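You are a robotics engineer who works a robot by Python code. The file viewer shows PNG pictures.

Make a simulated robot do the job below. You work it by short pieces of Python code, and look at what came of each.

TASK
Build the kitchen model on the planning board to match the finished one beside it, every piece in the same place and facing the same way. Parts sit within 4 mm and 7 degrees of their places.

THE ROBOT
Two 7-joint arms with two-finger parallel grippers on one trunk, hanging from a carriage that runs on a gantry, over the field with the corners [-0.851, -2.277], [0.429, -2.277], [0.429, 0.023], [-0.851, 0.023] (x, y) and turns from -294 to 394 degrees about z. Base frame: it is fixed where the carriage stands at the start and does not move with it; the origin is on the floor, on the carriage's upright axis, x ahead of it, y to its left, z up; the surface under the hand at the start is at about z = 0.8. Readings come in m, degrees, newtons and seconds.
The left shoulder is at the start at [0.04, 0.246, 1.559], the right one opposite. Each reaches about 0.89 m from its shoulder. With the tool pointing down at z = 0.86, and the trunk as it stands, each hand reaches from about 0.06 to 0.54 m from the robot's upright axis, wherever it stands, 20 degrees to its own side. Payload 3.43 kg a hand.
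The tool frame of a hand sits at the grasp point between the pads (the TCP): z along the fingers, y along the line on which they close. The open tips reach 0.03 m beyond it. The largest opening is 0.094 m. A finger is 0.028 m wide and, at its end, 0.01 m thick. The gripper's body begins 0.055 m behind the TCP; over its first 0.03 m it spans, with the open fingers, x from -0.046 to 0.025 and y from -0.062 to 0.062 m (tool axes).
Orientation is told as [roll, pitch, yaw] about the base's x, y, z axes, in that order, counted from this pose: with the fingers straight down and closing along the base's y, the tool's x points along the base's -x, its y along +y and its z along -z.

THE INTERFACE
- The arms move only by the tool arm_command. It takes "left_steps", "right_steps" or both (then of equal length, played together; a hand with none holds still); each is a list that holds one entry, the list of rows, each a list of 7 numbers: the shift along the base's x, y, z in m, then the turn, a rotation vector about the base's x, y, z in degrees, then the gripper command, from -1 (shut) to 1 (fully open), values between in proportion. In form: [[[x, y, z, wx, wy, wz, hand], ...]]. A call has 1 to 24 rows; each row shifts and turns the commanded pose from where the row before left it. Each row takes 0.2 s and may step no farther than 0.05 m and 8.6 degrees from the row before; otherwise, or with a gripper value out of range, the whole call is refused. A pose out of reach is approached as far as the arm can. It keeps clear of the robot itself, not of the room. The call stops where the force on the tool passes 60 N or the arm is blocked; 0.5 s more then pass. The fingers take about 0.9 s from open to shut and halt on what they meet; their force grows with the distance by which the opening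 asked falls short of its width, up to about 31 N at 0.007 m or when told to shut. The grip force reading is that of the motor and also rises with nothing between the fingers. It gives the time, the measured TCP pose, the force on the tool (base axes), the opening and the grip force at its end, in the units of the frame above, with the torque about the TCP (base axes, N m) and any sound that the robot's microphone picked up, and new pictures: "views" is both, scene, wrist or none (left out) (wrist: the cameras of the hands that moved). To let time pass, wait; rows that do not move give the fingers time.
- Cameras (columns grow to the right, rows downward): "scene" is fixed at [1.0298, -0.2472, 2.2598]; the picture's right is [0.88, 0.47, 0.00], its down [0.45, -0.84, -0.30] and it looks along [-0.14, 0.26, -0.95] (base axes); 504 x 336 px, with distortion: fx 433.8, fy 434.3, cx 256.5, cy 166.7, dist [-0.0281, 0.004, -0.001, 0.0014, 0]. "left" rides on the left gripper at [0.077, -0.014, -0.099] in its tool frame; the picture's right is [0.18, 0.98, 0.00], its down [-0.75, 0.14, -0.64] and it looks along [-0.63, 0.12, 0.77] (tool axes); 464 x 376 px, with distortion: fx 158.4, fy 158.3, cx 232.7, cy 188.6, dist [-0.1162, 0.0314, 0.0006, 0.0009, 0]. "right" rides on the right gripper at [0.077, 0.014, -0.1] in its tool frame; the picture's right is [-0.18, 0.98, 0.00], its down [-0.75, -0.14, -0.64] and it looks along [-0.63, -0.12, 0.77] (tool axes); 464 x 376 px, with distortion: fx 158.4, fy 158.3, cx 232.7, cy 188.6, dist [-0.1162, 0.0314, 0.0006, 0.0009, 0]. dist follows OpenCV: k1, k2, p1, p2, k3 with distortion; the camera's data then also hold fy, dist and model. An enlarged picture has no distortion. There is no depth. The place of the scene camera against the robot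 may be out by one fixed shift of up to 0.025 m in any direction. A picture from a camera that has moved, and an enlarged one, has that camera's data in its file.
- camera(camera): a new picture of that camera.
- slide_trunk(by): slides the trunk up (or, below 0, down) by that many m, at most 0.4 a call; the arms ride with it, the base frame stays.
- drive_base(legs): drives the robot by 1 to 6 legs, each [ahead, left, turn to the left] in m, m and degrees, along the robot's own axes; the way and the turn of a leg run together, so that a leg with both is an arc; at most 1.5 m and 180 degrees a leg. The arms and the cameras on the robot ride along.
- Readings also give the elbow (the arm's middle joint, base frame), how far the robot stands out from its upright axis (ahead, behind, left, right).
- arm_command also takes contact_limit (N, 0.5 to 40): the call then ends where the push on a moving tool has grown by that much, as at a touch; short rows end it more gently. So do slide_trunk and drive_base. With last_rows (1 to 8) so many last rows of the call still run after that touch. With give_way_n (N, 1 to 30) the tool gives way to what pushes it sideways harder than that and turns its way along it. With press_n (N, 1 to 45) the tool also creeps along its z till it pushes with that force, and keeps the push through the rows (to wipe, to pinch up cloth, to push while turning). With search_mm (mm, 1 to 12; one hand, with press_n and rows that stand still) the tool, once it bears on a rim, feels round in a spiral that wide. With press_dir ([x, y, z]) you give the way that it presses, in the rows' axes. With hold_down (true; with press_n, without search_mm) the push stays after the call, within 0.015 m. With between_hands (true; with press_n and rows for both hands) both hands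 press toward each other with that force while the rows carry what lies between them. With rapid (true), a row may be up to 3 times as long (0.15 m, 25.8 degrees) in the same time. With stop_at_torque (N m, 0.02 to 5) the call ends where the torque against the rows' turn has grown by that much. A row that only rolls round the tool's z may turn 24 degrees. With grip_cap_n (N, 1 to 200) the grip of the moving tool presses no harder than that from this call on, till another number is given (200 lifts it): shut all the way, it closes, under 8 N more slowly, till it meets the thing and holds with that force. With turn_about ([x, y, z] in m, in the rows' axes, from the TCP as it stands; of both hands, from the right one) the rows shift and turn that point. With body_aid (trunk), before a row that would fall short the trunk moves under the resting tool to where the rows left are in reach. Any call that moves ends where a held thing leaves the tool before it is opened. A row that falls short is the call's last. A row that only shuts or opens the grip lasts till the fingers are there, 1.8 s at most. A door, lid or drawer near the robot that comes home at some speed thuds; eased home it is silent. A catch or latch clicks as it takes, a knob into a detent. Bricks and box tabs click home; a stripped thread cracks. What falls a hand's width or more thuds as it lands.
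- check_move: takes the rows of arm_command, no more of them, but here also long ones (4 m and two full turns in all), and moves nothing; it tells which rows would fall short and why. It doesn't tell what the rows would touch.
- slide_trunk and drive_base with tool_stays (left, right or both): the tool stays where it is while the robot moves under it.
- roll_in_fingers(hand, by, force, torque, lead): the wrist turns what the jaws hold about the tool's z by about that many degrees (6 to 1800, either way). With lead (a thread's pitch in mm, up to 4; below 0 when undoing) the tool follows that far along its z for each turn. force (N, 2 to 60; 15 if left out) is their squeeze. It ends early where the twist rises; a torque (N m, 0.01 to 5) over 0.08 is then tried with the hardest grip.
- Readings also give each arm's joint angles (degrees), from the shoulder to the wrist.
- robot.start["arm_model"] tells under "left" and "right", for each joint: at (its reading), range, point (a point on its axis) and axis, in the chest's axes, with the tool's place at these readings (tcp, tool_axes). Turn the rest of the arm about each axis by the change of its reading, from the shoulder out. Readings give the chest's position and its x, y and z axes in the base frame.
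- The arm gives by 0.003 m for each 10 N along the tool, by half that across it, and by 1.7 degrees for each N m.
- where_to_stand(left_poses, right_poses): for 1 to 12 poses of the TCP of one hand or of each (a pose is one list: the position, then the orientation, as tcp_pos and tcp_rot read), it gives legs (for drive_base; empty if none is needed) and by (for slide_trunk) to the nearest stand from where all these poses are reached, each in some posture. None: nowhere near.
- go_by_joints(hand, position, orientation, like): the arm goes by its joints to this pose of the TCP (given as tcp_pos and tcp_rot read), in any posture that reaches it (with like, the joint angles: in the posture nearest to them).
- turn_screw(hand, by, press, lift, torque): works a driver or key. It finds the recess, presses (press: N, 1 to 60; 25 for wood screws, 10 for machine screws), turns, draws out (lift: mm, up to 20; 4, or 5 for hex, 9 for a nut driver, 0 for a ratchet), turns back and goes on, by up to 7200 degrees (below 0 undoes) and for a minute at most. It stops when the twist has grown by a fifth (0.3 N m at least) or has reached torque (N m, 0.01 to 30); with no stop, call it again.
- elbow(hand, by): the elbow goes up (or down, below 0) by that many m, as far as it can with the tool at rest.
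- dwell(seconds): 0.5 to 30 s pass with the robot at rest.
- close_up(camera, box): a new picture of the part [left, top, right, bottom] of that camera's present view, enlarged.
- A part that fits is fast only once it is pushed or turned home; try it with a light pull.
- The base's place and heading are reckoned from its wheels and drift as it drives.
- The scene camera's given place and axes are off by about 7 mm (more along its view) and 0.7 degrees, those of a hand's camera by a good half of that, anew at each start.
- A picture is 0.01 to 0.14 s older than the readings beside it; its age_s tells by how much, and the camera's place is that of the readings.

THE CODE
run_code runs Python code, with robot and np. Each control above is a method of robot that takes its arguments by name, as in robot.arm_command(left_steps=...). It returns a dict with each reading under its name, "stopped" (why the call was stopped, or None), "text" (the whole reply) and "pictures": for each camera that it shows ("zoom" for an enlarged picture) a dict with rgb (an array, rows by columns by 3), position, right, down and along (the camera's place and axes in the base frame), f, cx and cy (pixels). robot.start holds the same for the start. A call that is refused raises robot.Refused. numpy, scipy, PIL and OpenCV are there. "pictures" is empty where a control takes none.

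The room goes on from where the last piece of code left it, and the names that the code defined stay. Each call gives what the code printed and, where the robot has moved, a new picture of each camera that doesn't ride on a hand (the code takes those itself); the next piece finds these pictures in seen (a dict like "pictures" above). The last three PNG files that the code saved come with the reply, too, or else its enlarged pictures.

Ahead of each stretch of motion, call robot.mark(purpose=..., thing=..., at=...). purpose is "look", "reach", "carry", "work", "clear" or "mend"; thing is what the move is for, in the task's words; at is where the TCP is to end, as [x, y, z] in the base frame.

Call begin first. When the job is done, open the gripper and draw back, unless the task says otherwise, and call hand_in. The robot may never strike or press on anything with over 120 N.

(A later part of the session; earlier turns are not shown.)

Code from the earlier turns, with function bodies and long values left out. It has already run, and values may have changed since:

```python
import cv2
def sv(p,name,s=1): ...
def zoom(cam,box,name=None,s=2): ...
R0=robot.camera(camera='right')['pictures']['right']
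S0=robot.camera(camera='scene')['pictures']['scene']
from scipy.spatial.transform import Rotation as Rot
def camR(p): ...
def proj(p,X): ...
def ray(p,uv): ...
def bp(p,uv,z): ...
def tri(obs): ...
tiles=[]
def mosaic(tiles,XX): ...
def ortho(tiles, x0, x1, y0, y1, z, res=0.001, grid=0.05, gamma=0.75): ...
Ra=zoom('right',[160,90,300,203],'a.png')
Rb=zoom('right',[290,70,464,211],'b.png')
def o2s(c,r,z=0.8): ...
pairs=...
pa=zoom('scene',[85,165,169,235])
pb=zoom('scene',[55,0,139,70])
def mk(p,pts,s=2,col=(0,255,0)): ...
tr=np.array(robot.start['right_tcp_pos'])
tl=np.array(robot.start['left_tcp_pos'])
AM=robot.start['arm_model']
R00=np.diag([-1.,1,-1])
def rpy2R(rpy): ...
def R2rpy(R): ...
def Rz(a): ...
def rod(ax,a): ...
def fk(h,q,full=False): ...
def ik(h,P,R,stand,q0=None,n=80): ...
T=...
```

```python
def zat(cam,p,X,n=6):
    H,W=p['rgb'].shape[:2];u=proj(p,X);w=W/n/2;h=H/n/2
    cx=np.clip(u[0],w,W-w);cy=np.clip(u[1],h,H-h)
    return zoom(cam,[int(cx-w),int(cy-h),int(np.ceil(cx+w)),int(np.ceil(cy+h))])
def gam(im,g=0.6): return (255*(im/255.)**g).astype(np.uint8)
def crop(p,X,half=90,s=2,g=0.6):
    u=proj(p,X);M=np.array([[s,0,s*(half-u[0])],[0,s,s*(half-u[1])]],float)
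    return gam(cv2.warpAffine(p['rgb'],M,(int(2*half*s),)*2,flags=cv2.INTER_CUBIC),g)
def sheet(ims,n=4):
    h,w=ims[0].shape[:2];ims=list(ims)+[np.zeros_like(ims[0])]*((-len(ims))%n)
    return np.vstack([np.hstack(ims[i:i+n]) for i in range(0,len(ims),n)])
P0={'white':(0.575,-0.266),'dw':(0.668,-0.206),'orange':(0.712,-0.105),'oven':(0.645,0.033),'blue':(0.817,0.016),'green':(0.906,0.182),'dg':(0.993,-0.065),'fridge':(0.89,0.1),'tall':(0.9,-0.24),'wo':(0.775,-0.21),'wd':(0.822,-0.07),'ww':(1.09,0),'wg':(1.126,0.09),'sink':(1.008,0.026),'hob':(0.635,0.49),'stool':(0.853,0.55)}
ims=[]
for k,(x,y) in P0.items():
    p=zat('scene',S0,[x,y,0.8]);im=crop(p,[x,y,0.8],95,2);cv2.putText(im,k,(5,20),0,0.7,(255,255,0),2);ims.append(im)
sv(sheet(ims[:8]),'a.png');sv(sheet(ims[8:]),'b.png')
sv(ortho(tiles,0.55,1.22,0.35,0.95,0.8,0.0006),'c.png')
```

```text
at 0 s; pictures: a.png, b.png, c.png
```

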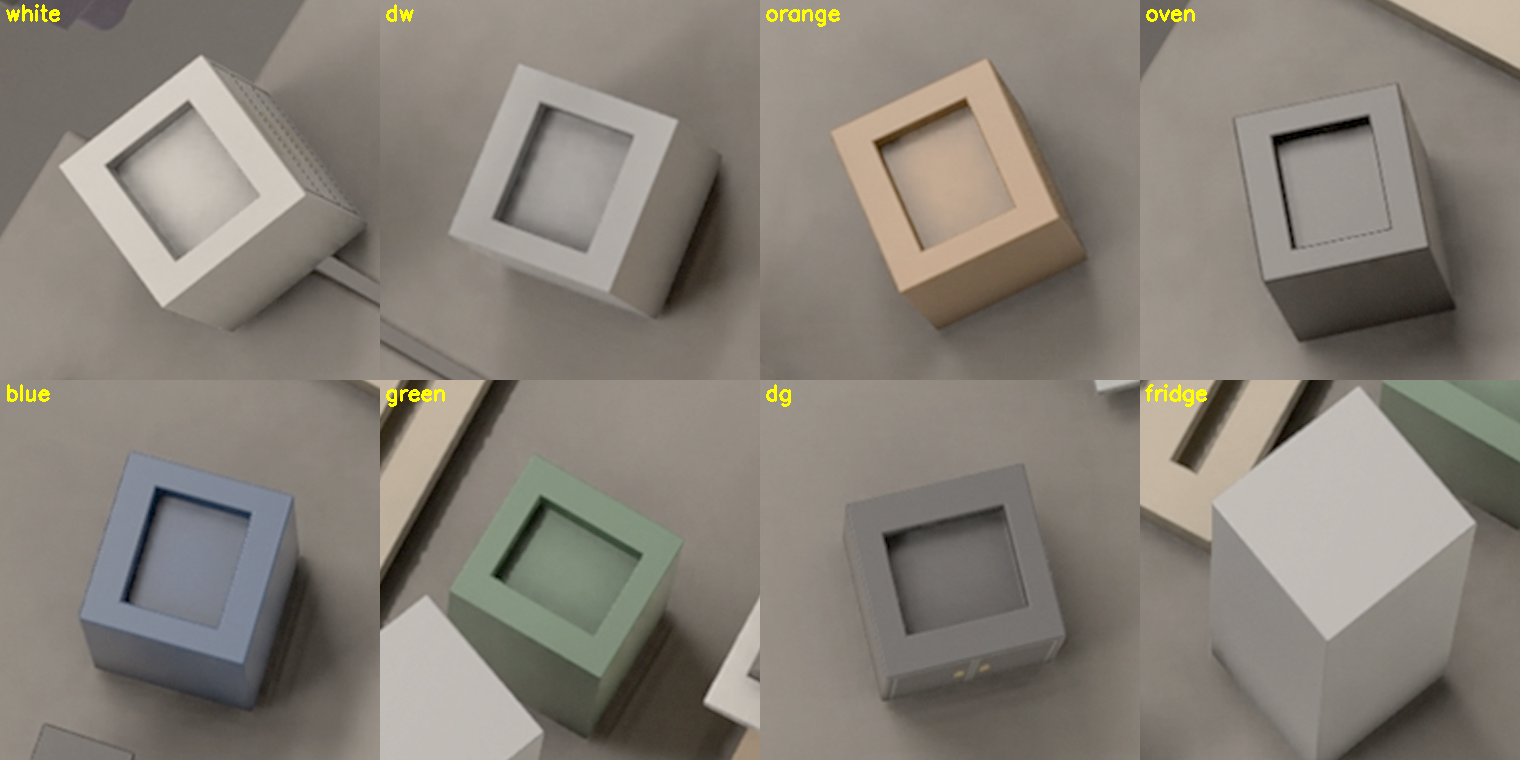

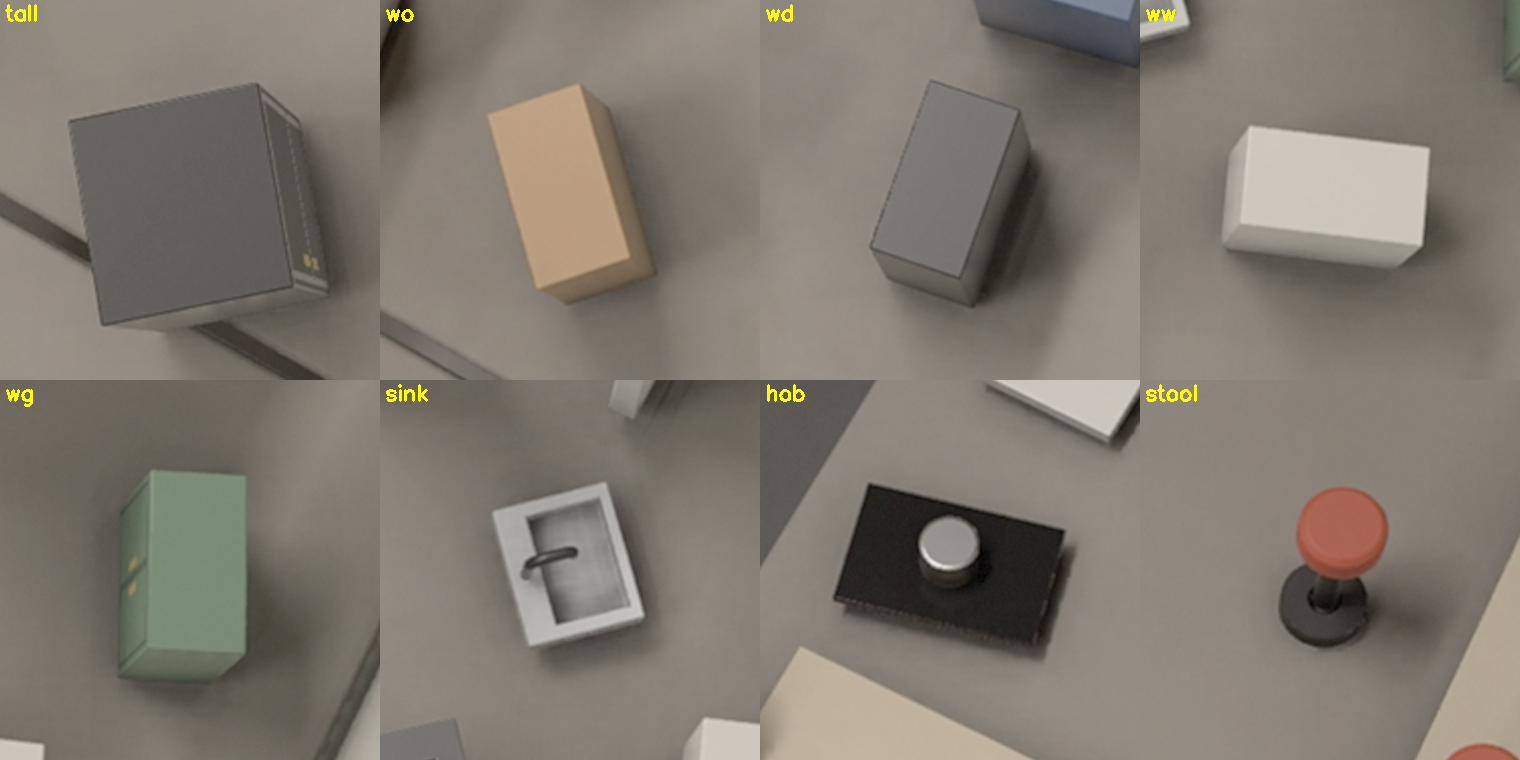

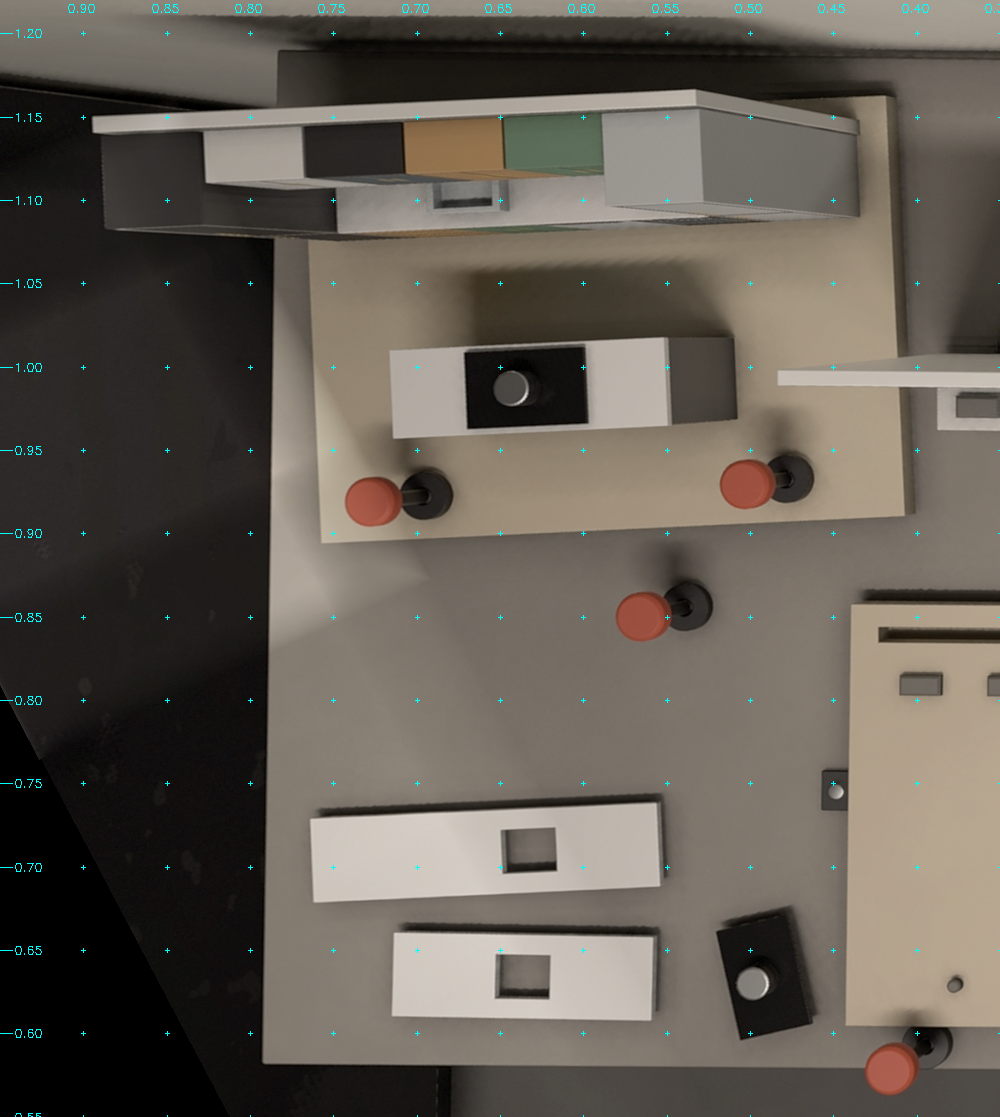

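```python
def ikm(h,P,R,stand):
    best=None
    for q0 in ([20,20,0,90,0,-100,0],[-30,20,-20,120,0,-100,0],[10,0,-40,80,0,-95,40],[-20,40,20,120,10,-100,-40]):
        q,e,el=ik(h,P,R,stand,q0,60)
        rg=np.array(AM[h]['range']);mg=np.minimum(q-rg[:,0],rg[:,1]-q)[:6].min()
        sc=e*1000-(mg if e<1e-3 else 0)
        if best is None or sc<best[0]: best=(sc,q,e,el,mg)
    return best[1:]
TL={'white':(0.58,-0.27,.86),'white_up':(0.6,-0.2,.95),'dw':(0.67,-0.22,.86),'dg':(1.0,-0.09,.86),'tall':(0.91,-0.26,.96),'wcg':(1.13,0.05,.85),'wcw':(1.09,-0.035,.85),'sink':(1.01,0,.83),'wall':(1.0,0.21,1.0),'b6':(0.82,0.38,1.04),'wcup':(0.82,0.25,1.06),'i2':(0.7,0.25,.95),
'stool':(0.6,0.37,.92),'stool2':(0.86,0.51,.88),'ct':(0.71,0.64,.825),'st':(0.63,0.14,.92),'look':(0.88,0.58,1.0)}
for stand in [(0.42,0.02,-25,1.42),(0.42,0.02,-32,1.42),(0.42,-0.06,-25,1.44)]:
    print(stand)
    for k,P in TL.items():
        az=np.degrees(np.arctan2(P[1]-0.22,P[0]-0.4))
        q,e,el,mg=ikm('left',P,rpy2R([0,0,az]),stand);print('  ',k,np.round(q),round(e,4),el.round(2),round(mg))
```

```text
(0.42, 0.02, -25, 1.42)
   white [ 10. -16. -60.  66. -14. -85.  31.] 0.0 [0.58 0.09 1.11] 7
   white_up [   3.   -6.  -60.   97.    0. -103.   20.] 0.0 [0.57 0.16 1.09] 12
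   dw [  8.  -9. -49.  76. -13. -88.  29.] 0.0 [0.59 0.13 1.1 ] 14
   dg [ 29.  -3. -10.  51. -16. -80.  24.] 0.0 [0.73 0.13 1.14] 20
   tall [ 37. -17. -21.  50. -19. -90.  27.] 0.0 [0.71 0.04 1.18] 6
   wcg [ 54.   6.   5.   6.   0. -60.   4.] 0.0038 [0.83 0.14 1.23] 4
   wcw [ 50.  -1.  -1.  15.  -0. -64.   6.] 0.0 [0.81 0.1  1.22] 13
   sink [ 22.   2.  -3.  57. -15. -79.  21.] 0.0 [0.71 0.17 1.12] 25
   wall [   9.    5.   21.  100.    3. -111.   -1.] 0.0 [0.65 0.23 1.09] 4
   b6 [ -12.   -3.   48.  129.   14. -114.  -14.] 0.0271 [0.52 0.25 1.08] 1
   wcup [ -18.    0.   23.  138.   13. -114.   -4.] 0.0408 [0.5  0.27 1.09] 1
   i2 [-44.   1.   3. 136.  53. -94. -24.] 0.0 [0.37 0.32 1.15] 8
   stool [ 31. -22. 142. 129. -75. -93.   0.] 0.0144 [0.64 0.07 1.13] 1
   stool2 [  1.   3.  68.  90.   2. -93. -13.] 0.0 [0.6  0.26 1.08] 22
   ct [  3.  11.  94.  72.  28. -82. -43.] 0.0 [0.61 0.31 1.09] 33
   st [-44.  26. -28. 134.  29. -84.  14.] 0.0 [0.44 0.43 1.18] 10
   look [   3.   16.   69.   92.    9. -109.  -17.] 0.0 [0.64 0.33 1.1 ] 6
(0.42, 0.02, -32, 1.42)
   white [  9. -13. -56.  71. -12. -87.  32.] 0.0 [0.59 0.09 1.1 ] 10
   white_up [   2.   -3.  -56.  101.   -1. -104.   24.] 0.0 [0.59 0.16 1.08] 11
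   dw [  6.  -5. -45.  81. -10. -89.  29.] 0.0 [0.6  0.13 1.09] 18
   dg [ 22.   0.  -3.  62. -14. -84.  21.] 0.0 [0.72 0.12 1.12] 23
   tall [ 30. -12. -18.  62. -11. -95.  21.] 0.0 [0.71 0.04 1.15] 11
   wcg [ 36.  11.  11.  37. -10. -74.  13.] 0.0 [0.81 0.15 1.17] 34
   wcw [ 35.   6.   3.  40. -12. -75.  17.] 0.0 [0.79 0.12 1.16] 29
   sink [ 16.   4.   6.  66. -14. -82.  19.] 0.0 [0.7  0.16 1.1 ] 27
   wall [   4.    5.   30.  105.    5. -112.   -4.] 0.0 [0.65 0.22 1.09] 3
   b6 [ -14.   -6.   58.  131.   17. -114.  -20.] 0.0268 [0.52 0.23 1.09] 1
   wcup [ -23.   -2.   30.  141.   19. -114.   -9.] 0.0365 [0.5  0.27 1.1 ] 1
   i2 [-46.  -8.  10. 137.  63. -92. -38.] 0.0 [0.38 0.29 1.16] 7
   stool [-61. -13.  53. 128. -73. -48.  96.] 0.0 [0.32 0.32 1.24] 5
   stool2 [  0.   3.  79.  90.   4. -93. -18.] 0.0 [0.62 0.24 1.08] 22
   ct [-11.  12. 106.  67. -39. -79.  19.] 0.0 [0.58 0.33 1.1 ] 35
   st [-51.  22. -25. 136.  36. -79.  10.] 0.0 [0.45 0.43 1.2 ] 8
   look [  -1.   16.   79.   93.   12. -109.  -22.] 0.0 [0.65 0.31 1.1 ] 6
(0.42, -0.06, -25, 1.44)
   white [  3.  -4. -61.  81. -13. -86.  29.] 0.0 [0.57 0.09 1.11] 19
   white_up [  -4.    6.  -57.  109.   -3. -101.   21.] 0.0 [0.56 0.16 1.1 ] 14
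   dw [ -0.   1. -46.  88. -13. -87.  26.] 0.0 [0.57 0.12 1.1 ] 24
   dg [ 21.   2.  -3.  61. -18. -81.  18.] 0.0 [0.7  0.09 1.13] 25
   tall [ 23. -10. -22.  70.   0. -95.   6.] 0.0 [0.67 0.01 1.15] 13
   wcg [ 48.  11.  10.  13.   0. -62.  -4.] 0.0 [0.83 0.1  1.24] 11
   wcw [ 38.   6.   1.  32. -13. -70.  12.] 0.0 [0.78 0.08 1.19] 29
   sink [ 17.   5.   5.  61. -17. -77.  16.] 0.0 [0.69 0.12 1.13] 28
   wall [   8.    6.   32.   97.    1. -107.  -10.] 0.0 [0.65 0.16 1.11] 8
   b6 [  -6.   -1.   62.  119.   11. -114.  -25.] 0.0104 [0.55 0.17 1.1 ] 1
   wcup [ -16.   -3.   38.  133.   16. -114.  -22.] 0.0248 [0.5  0.18 1.11] 1
   i2 [-35. -12.  25. 129.  63. -96. -60.] 0.0 [0.38 0.17 1.15] 11
   stool [ 18. -20. 127. 119. -49. -94. -14.] 0.0 [0.6  0.03 1.12] 3
   stool2 [  6.  14.  72.  71.  28. -86. -43.] 0.0 [0.65 0.23 1.12] 29
   ct [  0.  28. 101.  45.  17. -72. -37.] 0.0 [0.63 0.32 1.16] 43
   st [-56.  -7.  15. 132. -33. -74.  23.] 0.0 [0.31 0.22 1.23] 10
   look [   5.   26.   75.   75.   10. -101.  -24.] 0.0 [0.66 0.29 1.15] 14
at 0 s; pictures: none, as the robot has not moved
```

```python
from scipy.spatial.transform import Slerp
from scipy.ndimage import gaussian_filter1d
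ST=dict(robot.start)
GR={'left':1.0,'right':1.0}
def upd(r):
    for k,v in r.items():
        if k not in('pictures',): ST[k]=v
    return r
def pose(h='left'): return np.array(ST[h+'_tcp_pos'],float),rpy2R(ST[h+'_tcp_rot'])
def g4w(w): return float(np.clip(w/0.094*2-1,-1,1))
def plan(wps,h='left',v=0.04,w=8.0,rnd=0.5,ease=True,start=None,nmin=2):
    """wps: list of (pos,R,grip) ; None keeps the value. Rounded corners, eased ends."""
    p,R=start if start is not None else pose(h);g=GR[h]
    Ps=[p];Rs=[R];Gs=[g]
    for a in wps:
        a=list(a)+[None]*(3-len(a))
        Ps.append(np.array(a[0],float) if a[0] is not None else Ps[-1])
        Rs.append(Rs[-1] if a[1] is None else (rpy2R(a[1]) if np.size(a[1])==3 else a[1]))
        Gs.append(Gs[-1] if a[2] is None else a[2])
    c=[0]
    for i in range(1,len(Ps)):
        c.append(c[-1]+max(np.linalg.norm(Ps[i]-Ps[i-1])/v,np.degrees(Rot.from_matrix(Rs[i]@Rs[i-1].T).magnitude())/w,1e-3))
    Tt=c[-1];n=max(nmin,int(np.ceil(Tt+(1.5 if ease else 0))))
    tt=np.linspace(0,1,n*20+1)
    if ease and n>2:
        e=min(1.5/n,0.5);vel=np.minimum(1,np.minimum(tt,1-tt)/e);s=np.r_[0,np.cumsum((vel[1:]+vel[:-1])/2)];s=s/s[-1]*Tt
    else: s=tt*Tt
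    s=np.clip(s,0,Tt)
    P=np.stack([np.interp(s,c,np.array(Ps)[:,k]) for k in range(3)],1)
    if rnd>0 and len(Ps)>2:
        P2=gaussian_filter1d(P,rnd*20,axis=0,mode='nearest');P2[0]=P[0];P2[-1]=P[-1];P=P2
    P=P[::20];s=s[::20];RR=Slerp(c,Rot.from_matrix(np.array(Rs)))(s);G=np.interp(s,c,Gs)
    return [[*map(float,P[i]-P[i-1]),*map(float,(RR[i]*RR[i-1].inv()).as_rotvec(degrees=True)),float(G[i])] for i in range(1,len(P))]
def rep(r,h='left'):
    print('t',r.get('t'),'stopped',r['stopped'],'| pos',r[h+'_tcp_pos'],'rot',r[h+'_tcp_rot'],'F',r[h+'_ft_force'],'T',r[h+'_ft_torque'],'w',r[h+'_grip_width'],'gf',r[h+'_grip_force'],'q',r[h+'_joint angles'],'chest',r['chest position'])
    known=('t:','left_','right_','trunk','robot x','stands','chest')
    for l in r['text'].split('\n'):
        if l.strip() and not l.startswith(known): print('   >',l)
def run(rows,h='left',**kw):
    for i in range(0,len(rows),24):
        r=upd(robot.arm_command(**{h+'_steps':[rows[i:i+24]]},**kw));GR[h]=rows[i:i+24][-1][6]
        if r['stopped']: break
    rep(r,h);return r
def chk(rows,h='left'):
    r=robot.check_move(**{h+'_steps':[rows[:24]]});print(len(rows),'rows:',r['text']);return r
rows=plan([((0.24,-0.47,1.12),[0,0,-35])],'right');chk(rows,'right')
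print(robot.where_to_stand(left_poses=[[0.915,0.135,0.86,0,0,-90],[0.82,0.27,0.87,0,0,0],[0.67,-0.23,0.86,0,0,-84],[0.72,-0.13,0.86,0,0,-39],[0.71,0.62,0.83,0,0,90],[1.0,-0.09,0.86,0,0,40],[0.58,-0.28,0.86,0,0,-20]])['text'])
```

```text
13 rows: every row is in reach
legs: [[0.375, -0.225, 0.0], [0.0, 0.0, -15.0]]
by: -0.5
at 0 s; pictures: scene
```

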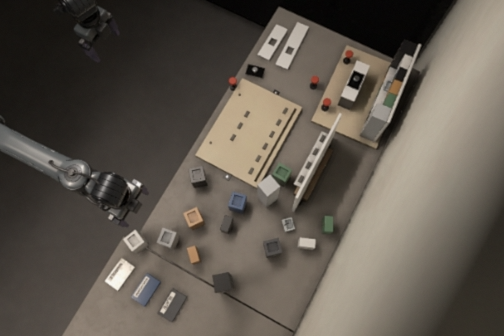

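```python
def grab(cam='left',nx=4,ny=3,ymax=300,n=3.0):
    p=robot.camera(camera=cam)['pictures'][cam];W,H=464,376;w=W/n;h=H/n;ts=[]
    for x0 in np.linspace(0,W-w,nx):
        for y0 in np.linspace(0,ymax-h,ny):
            ts.append(zoom(cam,[int(x0),int(y0),int(x0+w),int(y0+h)]))
    return {'full':p,'tiles':ts,'pose':pose(cam),'cam':cam,'w':ST[cam+'_grip_width']}
V={}
V['r0']=grab('right');V['l0']=grab('left')
robot.mark(purpose='reach',thing='kitchen pieces on the table',at=[0.74,-0.02,1.02])
r=run(rows,'right')
th=np.radians(-27);d=np.array([0.415,-0.043]);d=Rz(-0.2)[:2,:2]@d
leg=np.linalg.solve(np.array([[np.sin(th),-(1-np.cos(th))],[1-np.cos(th),np.sin(th)]])/th,d);print(leg)
r=upd(robot.drive_base(legs=[[float(leg[0]),float(leg[1]),-27.2]]));print(r['text'])
```

```text
t 5.2 stopped None | pos [0.2395, -0.4697, 1.1211] rot [-0.1, -0.2, -35.1] F [-0.4, 0.0, 0.6] T [0.0, 0.02, 0.02] w 0.0938 gf 0.0 q [35.4, 94.9, -76.2, 121.1, -51.9, -16.2, 146.3] chest [0.0004, 0.0002, 1.5581]
   > right joints allow a turn about the tool's z of: [20.0, -310.0]
[0.4176 0.0541]
t: 10.9
left_tcp_pos: [0.4143, 0.1269, 1.1304]
left_tcp_rot: [0.0, 0.0, -7.8]
left_ft_force: [0.4, -0.1, 0.0]
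left_ft_torque: [0.0, -0.05, 0.0]
left_grip_width: 0.0941
left_grip_force: 0.0
left_joint angles: [-21.0, 6.9, -18.1, 131.1, -1.0, -109.0, 20.3]
left_elbow: [0.1024, 0.2853, 1.2314]
right_tcp_pos: [0.2935, -0.4901, 1.1216]
right_tcp_rot: [-0.1, -0.2, -42.8]
right_ft_force: [-0.8, -0.1, 0.9]
right_ft_torque: [-0.01, -0.09, 0.01]
right_grip_width: 0.0938
right_grip_force: 0.1
right_joint angles: [35.5, 94.8, -76.2, 121.1, -52.0, -16.2, 146.3]
right_elbow: [0.0837, -0.5812, 1.5628]
trunk travel left (down, up): [-0.712, 0.069]
robot x, y, heading: [0.1183, 0.0088, -8.1]
stands out: [0.328, 0.129, 0.343, 0.654]
chest position: [0.1175, 0.0066, 1.5592]
chest axes: [[0.9906, -0.1366, 0.0], [0.1366, 0.9906, 0.0], [0.0, 0.0, 1.0]]
stops so far: 1
stopped in leg 1: the robot was blocked (the scanner: something stands in the base's way); the commanded pose is now the measured one
at 11 s; pictures: scene, 106_zoom.png, 107_zoom.png, 108_zoom.png
```

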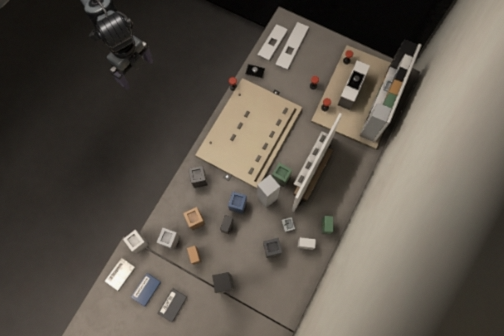

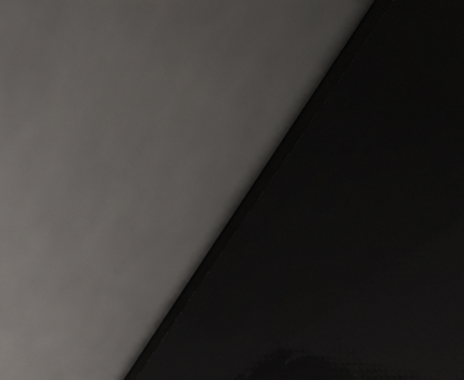

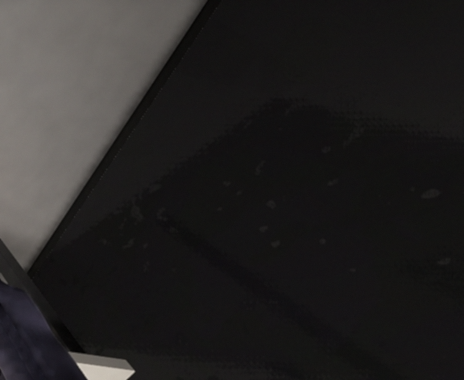

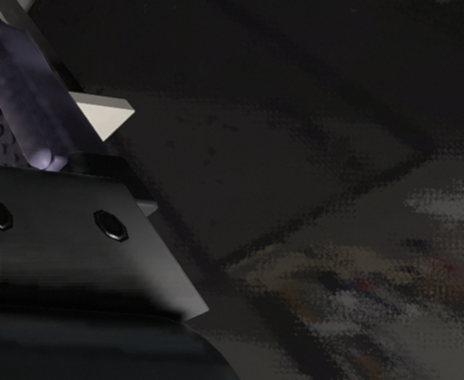

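```python
L=robot.camera(camera='left')['pictures']['left'];R=robot.camera(camera='right')['pictures']['right']
sv(gam(L['rgb']),'a.png',2);sv(gam(R['rgb']),'b.png',2)
sv(gam(robot.camera(camera='scene')['pictures']['scene']['rgb'],0.5),'c.png',2)
for pp in ([[1.13,0.05,0.86,0,0,0]],[[1.13,0.05,0.86,0,0,0],[0.82,0.38,1.0,0,0,0]],[[1.15,0.7,0.9,0,0,0]]):
    print(robot.where_to_stand(left_poses=pp)['text'])
```

```text
legs: [[0.3332, -0.1558, 0.0], [0.0, 0.0, -30.0]]
by: -0.3
legs: [[0.3332, -0.1558, 0.0], [0.0, 0.0, -30.0]]
by: -0.3
legs: None
by: None
at 11 s; pictures: scene, a.png, b.png, c.png
```

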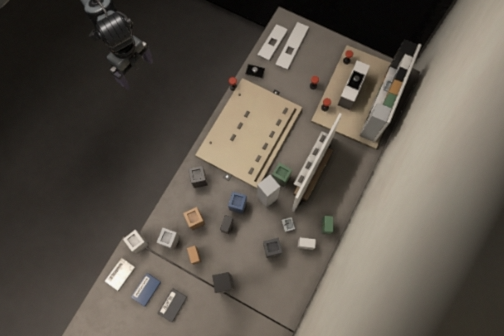

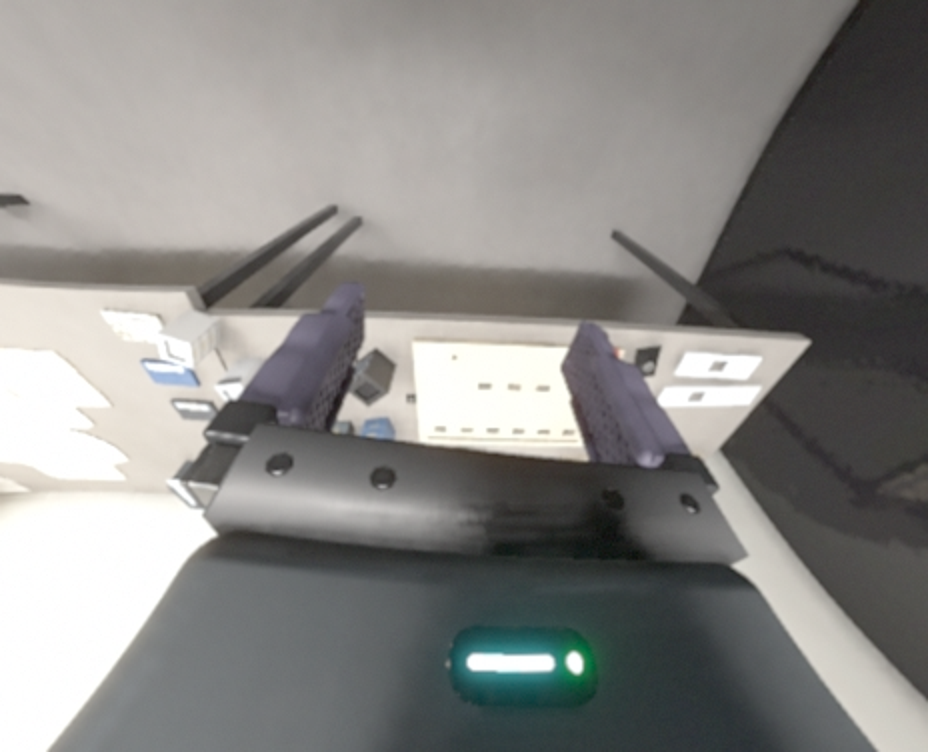

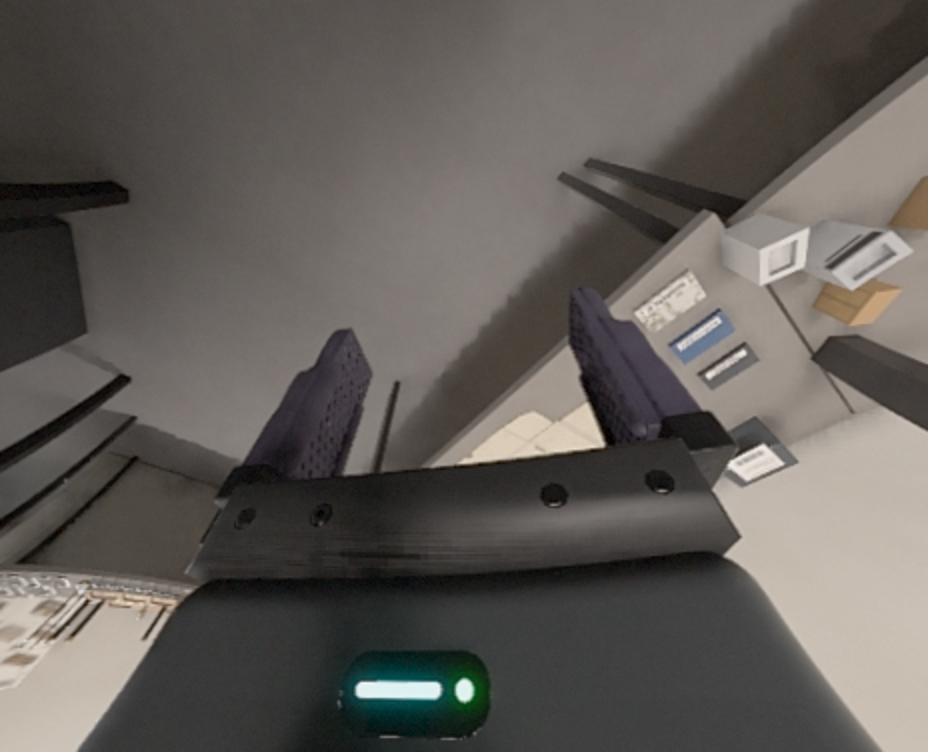

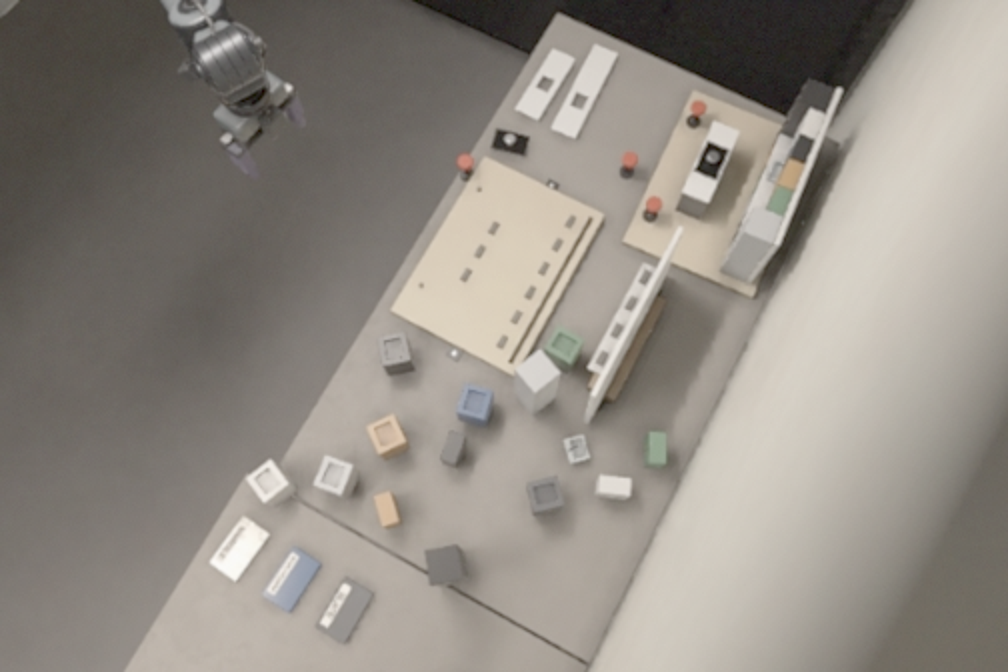

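```python
V['l1']=grab('left')
def leg_to(x,y,hd):
    x0,y0,h0=ST['robot x, y, heading'];th=np.radians(hd-h0);d=Rz(-h0)[:2,:2]@np.array([x-x0,y-y0])
    if abs(th)>1e-4: d=np.linalg.solve(np.array([[np.sin(th),-(1-np.cos(th))],[1-np.cos(th),np.sin(th)]])/th,d)
    return [float(d[0]),float(d[1]),float(hd-h0)]
robot.mark(purpose='reach',thing='kitchen pieces on the table',at=[0.735,-0.065,1.13])
r=upd(robot.drive_base(legs=[leg_to(0.42,-0.12,-20)]));print(r['text'])
sv(robot.camera(camera='left')['pictures']['left'],'a.png',2)
```

```text
t: 13.0
left_tcp_pos: [0.4145, 0.1285, 1.1313]
left_tcp_rot: [0.0, 0.0, -7.8]
left_ft_force: [-0.3, -0.1, -0.4]
left_ft_torque: [0.01, 0.01, -0.01]
left_grip_width: 0.0941
left_grip_force: 0.2
left_joint angles: [-21.0, 6.9, -18.1, 131.1, -1.0, -109.0, 20.3]
left_elbow: [0.1026, 0.2885, 1.2319]
right_tcp_pos: [0.2928, -0.4911, 1.1214]
right_tcp_rot: [-0.1, -0.2, -42.8]
right_ft_force: [0.7, 0.1, -0.2]
right_ft_torque: [0.0, 0.02, -0.01]
right_grip_width: 0.0938
right_grip_force: 0.0
right_joint angles: [35.5, 94.8, -76.2, 121.1, -52.0, -16.2, 146.3]
right_elbow: [0.0831, -0.5772, 1.5611]
trunk travel left (down, up): [-0.712, 0.069]
robot x, y, heading: [0.1148, 0.0093, -7.8]
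stands out: [0.328, 0.129, 0.343, 0.654]
chest position: [0.1176, 0.0065, 1.5601]
chest axes: [[0.9906, -0.1366, 0.0], [0.1366, 0.9906, 0.0], [0.0, 0.0, 1.0]]
stops so far: 2
stopped in leg 1: the robot was blocked (the scanner: something stands in the base's way); the commanded pose is now the measured one
at 13 s; pictures: scene, a.png
```

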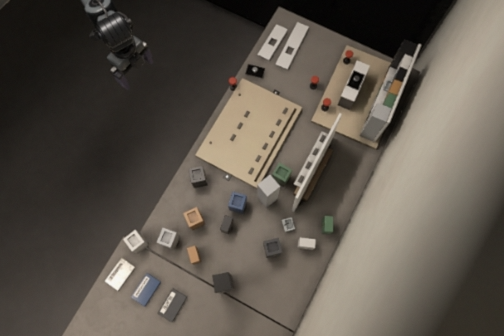

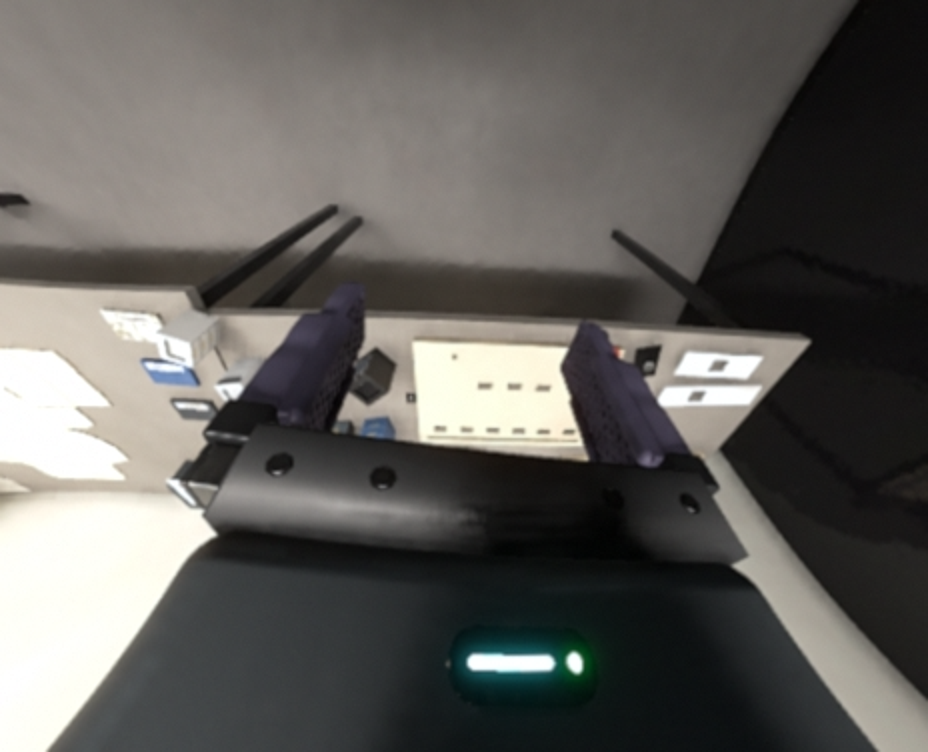

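```python
R=robot.camera(camera='right')['pictures']['right'];L=robot.camera(camera='left')['pictures']['left']
for n,uv in {'post':(62,96),'rod':(198,191),'leg1':(293,81),'leg2':(280,88),'leg3':(64,189),'leg4':(67,209)}.items(): print(n,bp(R,uv,0.0))
for n,uv in {'post':(12,100),'leg':(307,117),'wall':(430,2),'wall2':(345,150)}.items(): print(n,bp(L,uv,0.0))
p=zoom('scene',[0,0,168,112]);sv(gam(p['rgb'],0.45),'a.png',2)
p=zoom('right',[0,200,200,376]);sv(gam(p['rgb'],0.7),'b.png',2)
p=zoom('left',[264,200,464,376]);sv(gam(p['rgb'],0.5),'c.png',2)
```

```text
post [-0.6701 -1.2805  0.    ]
rod [ 0.5878 -1.4902  0.    ]
leg1 [ 0.6213 -0.2577  0.    ]
leg2 [ 0.5831 -0.3426  0.    ]
leg3 [-0.6712 -2.3825  0.    ]
leg4 [-0.6459 -2.7782  0.    ]
post [ 0.593 -1.488  0.   ]
leg [0.629  0.7019 0.    ]
wall [0.0469 1.1369 0.    ]
wall2 [0.8732 1.1424 0.    ]
at 13 s; pictures: a.png, b.png, c.png
```

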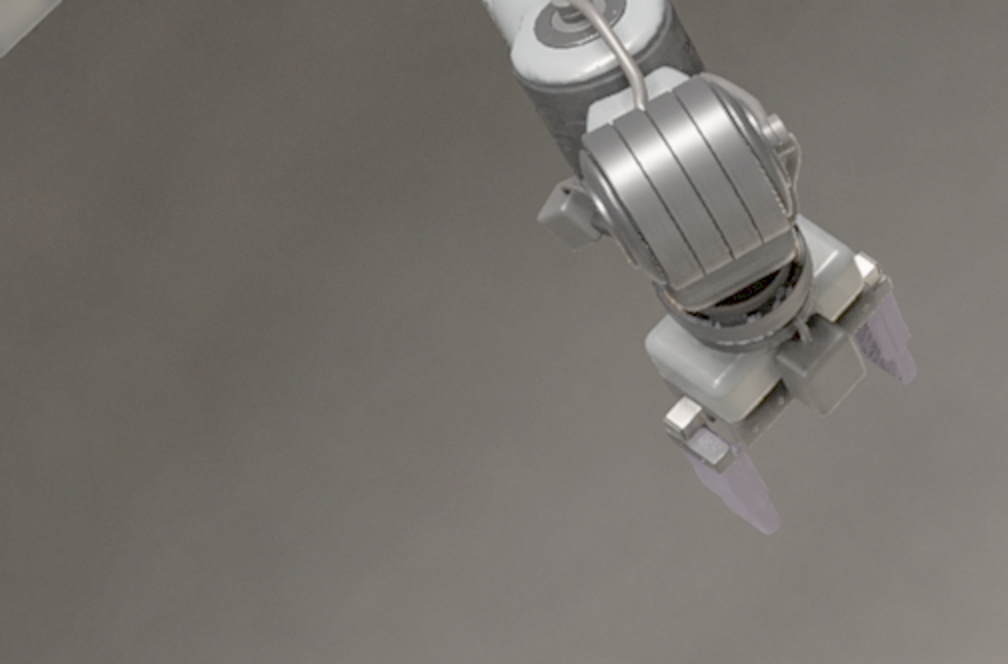

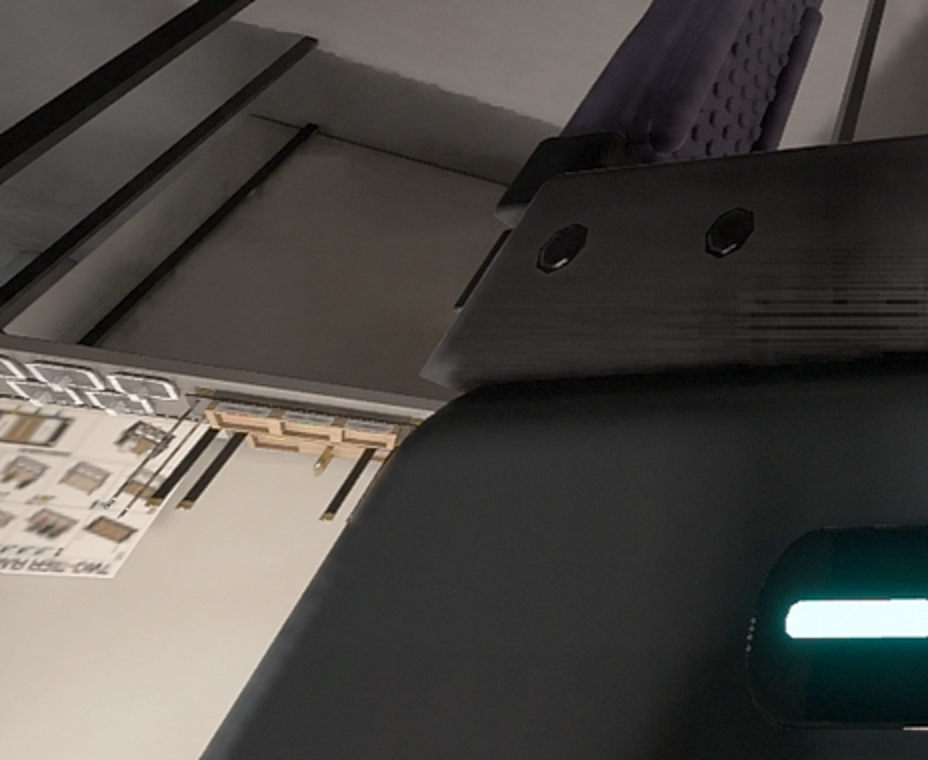

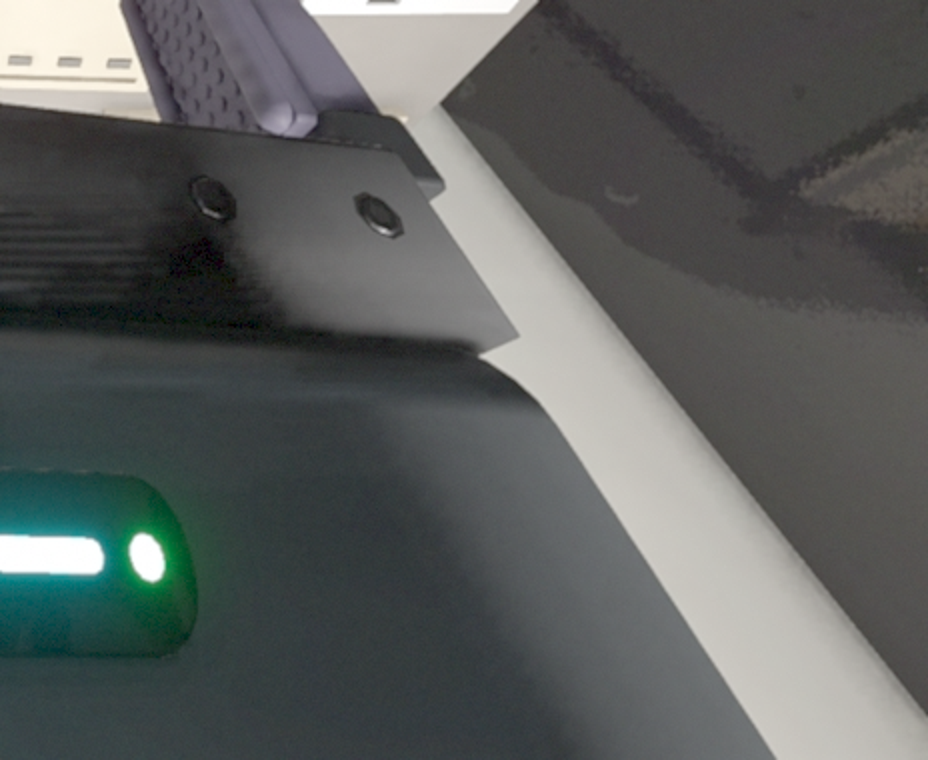

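```python
r=upd(robot.drive_base(legs=[leg_to(0.40,-0.12,ST['robot x, y, heading'][2])]));print(r['text'])
```

```text
t: 14.6
left_tcp_pos: [0.4145, 0.1285, 1.1313]
left_tcp_rot: [0.0, 0.0, -7.8]
left_ft_force: [0.0, -0.5, 0.1]
left_ft_torque: [-0.01, 0.04, 0.02]
left_grip_width: 0.0941
left_grip_force: 0.1
left_joint angles: [-21.0, 6.9, -18.1, 131.1, -1.0, -109.0, 20.3]
left_elbow: [0.1026, 0.2885, 1.2319]
right_tcp_pos: [0.2928, -0.4911, 1.1214]
right_tcp_rot: [-0.1, -0.2, -42.8]
right_ft_force: [-0.2, -1.3, 0.2]
right_ft_torque: [-0.03, -0.01, 0.01]
right_grip_width: 0.0938
right_grip_force: 0.0
right_joint angles: [35.5, 94.8, -76.2, 121.1, -52.0, -16.2, 146.3]
right_elbow: [0.0831, -0.5772, 1.5611]
trunk travel left (down, up): [-0.712, 0.069]
robot x, y, heading: [0.1148, 0.0093, -7.8]
stands out: [0.328, 0.129, 0.343, 0.654]
chest position: [0.1176, 0.0065, 1.5601]
chest axes: [[0.9906, -0.1366, 0.0], [0.1366, 0.9906, 0.0], [0.0, 0.0, 1.0]]
stops so far: 3
stopped in leg 1: the robot was blocked (the scanner: something stands in the base's way); the commanded pose is now the measured one
at 15 s; pictures: scene
```

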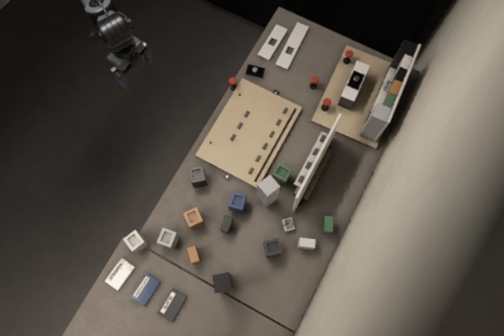

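```python
def wts(lp=None,rp=None):
    kw={}
    if lp: kw['left_poses']=lp
    if rp: kw['right_poses']=rp
    r=robot.where_to_stand(**kw)
    if r['legs'] is None: return None
    x,y,h=ST['robot x, y, heading']
    for a,l,t in r['legs']:
        d=Rz(h)[:2,:2]@[a,l];x+=d[0];y+=d[1];h+=t
    return round(x,3),round(y,3),round(h,1),r['by']
for P in [(1.0,0.5),(0.95,0.6),(0.9,0.4),(1.0,0.2),(1.1,0.3),(1.1,-0.3),(1.1,-0.6),(1.1,-1.0),(1.1,-1.5),(1.25,0),(0.82,0.25)]:
    print(P,wts(lp=[[*P,0.86,0,0,0]]),wts(rp=[[*P,0.86,0,0,0]]))
```

```text
(1.0, 0.5) (np.float64(0.423), np.float64(-0.167), -7.8, -0.5) None
(0.95, 0.6) None None
(0.9, 0.4) (np.float64(0.423), np.float64(-0.167), -7.8, -0.3) (np.float64(0.423), np.float64(-0.167), 82.2, -0.5)
(1.0, 0.2) (np.float64(0.423), np.float64(-0.167), -7.8, -0.3) (np.float64(0.392), np.float64(-0.18), 82.2, -0.3)
(1.1, 0.3) (np.float64(0.423), np.float64(-0.19), -37.8, -0.5) (np.float64(0.423), np.float64(-0.167), 82.2, -0.5)
(1.1, -0.3) (np.float64(0.423), np.float64(-0.293), -37.8, -0.3) (np.float64(0.423), np.float64(-0.19), 22.2, -0.4)
(1.1, -0.6) (np.float64(0.423), np.float64(-0.367), -67.8, -0.3) (np.float64(0.423), np.float64(-0.293), 22.2, -0.4)
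(1.1, -1.0) (np.float64(0.423), np.float64(-0.92), -37.8, -0.4) (np.float64(0.423), np.float64(-0.762), 22.2, -0.4)
(1.1, -1.5) (np.float64(0.424), np.float64(-1.333), -67.8, -0.3) (np.float64(0.424), np.float64(-1.333), 22.2, -0.4)
(1.25, 0) (np.float64(0.423), np.float64(-0.19), -67.8, -0.5) (np.float64(0.423), np.float64(-0.167), 82.2, -0.5)
(0.82, 0.25) (np.float64(0.423), np.float64(-0.167), -7.8, -0.1) (np.float64(0.092), np.float64(0.025), 82.2, -0.3)
at 15 s; pictures: scene
```

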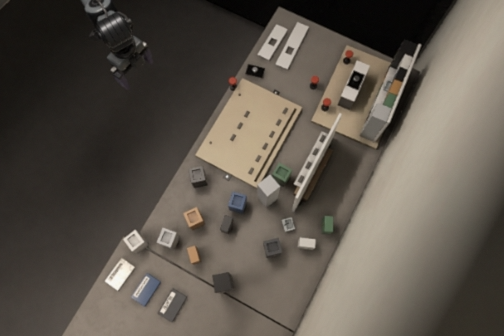

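```python
S1=robot.camera(camera='scene')['pictures']['scene']
sv(np.hstack([gam(S0['rgb'][:60,:60],0.4),gam(S1['rgb'][:60,:60],0.4)]),'a.png',6)
import time
t0=time.time();res=set()
for P in [(0.7,0.62),(0.64,0.6),(0.86,0.51),(0.6,0.7),(0.5,0.75),(0.7,0.7),(0.75,0.5),(0.8,0.6),(0.7,0.3),(0.75,0.1),(0.8,0.0),(0.85,-0.1),(0.75,0.4),(0.9,0.55),(0.3,0.8)]:
    for z in (0.86,1.3):
        a=wts(lp=[[*P,z,0,0,0]]);b=wts(rp=[[*P,z,0,0,0]])
        print(P,z,a and [float(v) for v in a],b and [float(v) for v in b])
print(time.time()-t0)
```

```text
(0.7, 0.62) 0.86 [0.423, -0.167, -7.8, -0.5] None
(0.7, 0.62) 1.3 [0.423, -0.167, -7.8, 0.0] None
(0.64, 0.6) 0.86 [0.115, 0.009, -7.8, -0.5] [0.092, 0.025, 82.2, -0.5]
(0.64, 0.6) 1.3 [0.115, 0.009, -7.8, 0.0] [0.092, 0.025, 82.2, 0.0]
(0.86, 0.51) 0.86 [0.423, -0.167, -7.8, -0.5] None
(0.86, 0.51) 1.3 [0.423, -0.167, -7.8, 0.0] None
(0.6, 0.7) 0.86 [0.115, 0.009, -7.8, -0.5] None
(0.6, 0.7) 1.3 [0.115, 0.009, -7.8, 0.0] None
(0.5, 0.75) 0.86 [0.115, 0.009, -7.8, -0.5] None
(0.5, 0.75) 1.3 [0.115, 0.009, -7.8, 0.0] None
(0.7, 0.7) 0.86 [0.082, 0.025, -37.8, -0.5] None
(0.7, 0.7) 1.3 [0.423, -0.167, -7.8, 0.0] None
(0.75, 0.5) 0.86 [0.423, -0.167, -7.8, -0.3] [0.092, 0.025, 82.2, -0.5]
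(0.75, 0.5) 1.3 [0.392, -0.18, -7.8, 0.0] [0.092, 0.025, 82.2, 0.0]
(0.8, 0.6) 0.86 [0.423, -0.167, -7.8, -0.5] None
(0.8, 0.6) 1.3 [0.423, -0.167, -7.8, 0.0] None
(0.7, 0.3) 0.86 [0.115, 0.009, -7.8, -0.3] [0.082, 0.025, 52.2, -0.5]
(0.7, 0.3) 1.3 [0.115, 0.009, -7.8, 0.0] [0.082, 0.025, 52.2, 0.0]
(0.75, 0.1) 0.86 [0.082, 0.025, -22.8, -0.4] [0.082, 0.025, 52.2, -0.3]
(0.75, 0.1) 1.3 [0.082, 0.025, -22.8, 0.0] [0.082, 0.025, 52.2, 0.0]
(0.8, 0.0) 0.86 [0.392, -0.18, -7.8, -0.1] [0.082, 0.025, 52.2, -0.3]
(0.8, 0.0) 1.3 [0.082, 0.025, -37.8, 0.0] [0.082, 0.025, 52.2, 0.0]
(0.85, -0.1) 0.86 [0.423, -0.177, -7.8, -0.1] [0.423, -0.167, -7.8, -0.4]
(0.85, -0.1) 1.3 [0.223, -0.308, -7.8, 0.0] [0.392, -0.18, -7.8, 0.0]
(0.75, 0.4) 0.86 [0.082, 0.025, -22.8, -0.5] [0.092, 0.025, 82.2, -0.4]
(0.75, 0.4) 1.3 [0.082, 0.025, -22.8, 0.0] [0.092, 0.025, 82.2, 0.0]
(0.9, 0.55) 0.86 [0.423, -0.167, -7.8, -0.5] None
(0.9, 0.55) 1.3 [0.423, -0.167, -7.8, 0.0] None
(0.3, 0.8) 0.86 [0.092, 0.025, -7.8, -0.4] None
(0.3, 0.8) 1.3 [0.092, 0.025, -7.8, 0.0] None
11.733967304229736
at 15 s; pictures: scene, a.png
```

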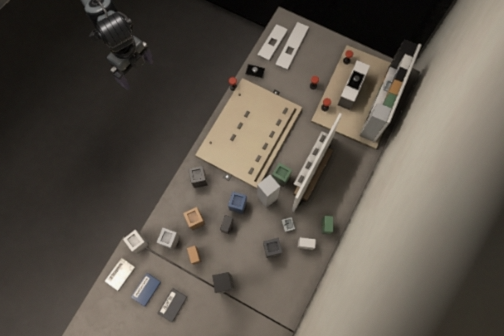

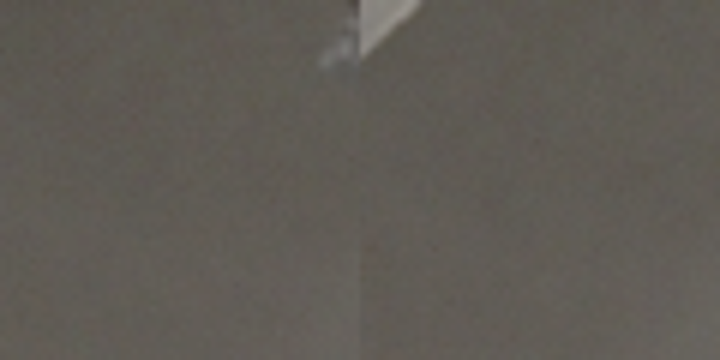

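```python
def legs_to(pts):
    x0,y0,h0=ST['robot x, y, heading'];out=[]
    for x,y,hd in pts:
        th=np.radians(hd-h0);d=Rz(-h0)[:2,:2]@np.array([x-x0,y-y0])
        if abs(th)>1e-4: d=np.linalg.solve(np.array([[np.sin(th),-(1-np.cos(th))],[1-np.cos(th),np.sin(th)]])/th,d)
        out.append([float(d[0]),float(d[1]),float(hd-h0)]);x0,y0,h0=x,y,hd
    return out
robot.mark(purpose='reach',thing='kitchen pieces on the table',at=[0.735,-0.13,1.13])
r=upd(robot.drive_base(legs=legs_to([(0.10,-0.21,-12),(0.42,-0.185,-20)])));print(r['text'])
sv(robot.camera(camera='left')['pictures']['left'],'a.png',2)
```

```text
t: 18.4
left_tcp_pos: [0.4176, -0.1157, 1.1302]
left_tcp_rot: [0.1, 0.1, -12.5]
left_ft_force: [-0.2, -0.6, 0.2]
left_ft_torque: [0.0, 0.0, 0.0]
left_grip_width: 0.0941
left_grip_force: 0.1
left_joint angles: [-21.0, 6.9, -18.1, 131.1, -1.0, -109.0, 20.3]
left_elbow: [0.1171, 0.0702, 1.2327]
right_tcp_pos: [0.2472, -0.721, 1.12]
right_tcp_rot: [-0.1, -0.1, -47.6]
right_ft_force: [0.3, -0.3, 0.2]
right_ft_torque: [0.0, 0.02, 0.01]
right_grip_width: 0.0938
right_grip_force: 0.0
right_joint angles: [35.5, 94.8, -76.2, 121.1, -52.0, -16.2, 146.3]
right_elbow: [0.0313, -0.7937, 1.5608]
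trunk travel left (down, up): [-0.712, 0.069]
robot x, y, heading: [0.1133, -0.2099, -12.5]
stands out: [0.328, 0.129, 0.343, 0.654]
chest position: [0.1128, -0.2115, 1.5583]
chest axes: [[0.9763, -0.2164, 0.0], [0.2164, 0.9763, 0.0], [0.0, 0.0, 1.0]]
stops so far: 4
stopped in leg 2: the robot was blocked (the scanner: something stands in the base's way); the commanded pose is now the measured one
at 18 s; pictures: scene, a.png
```

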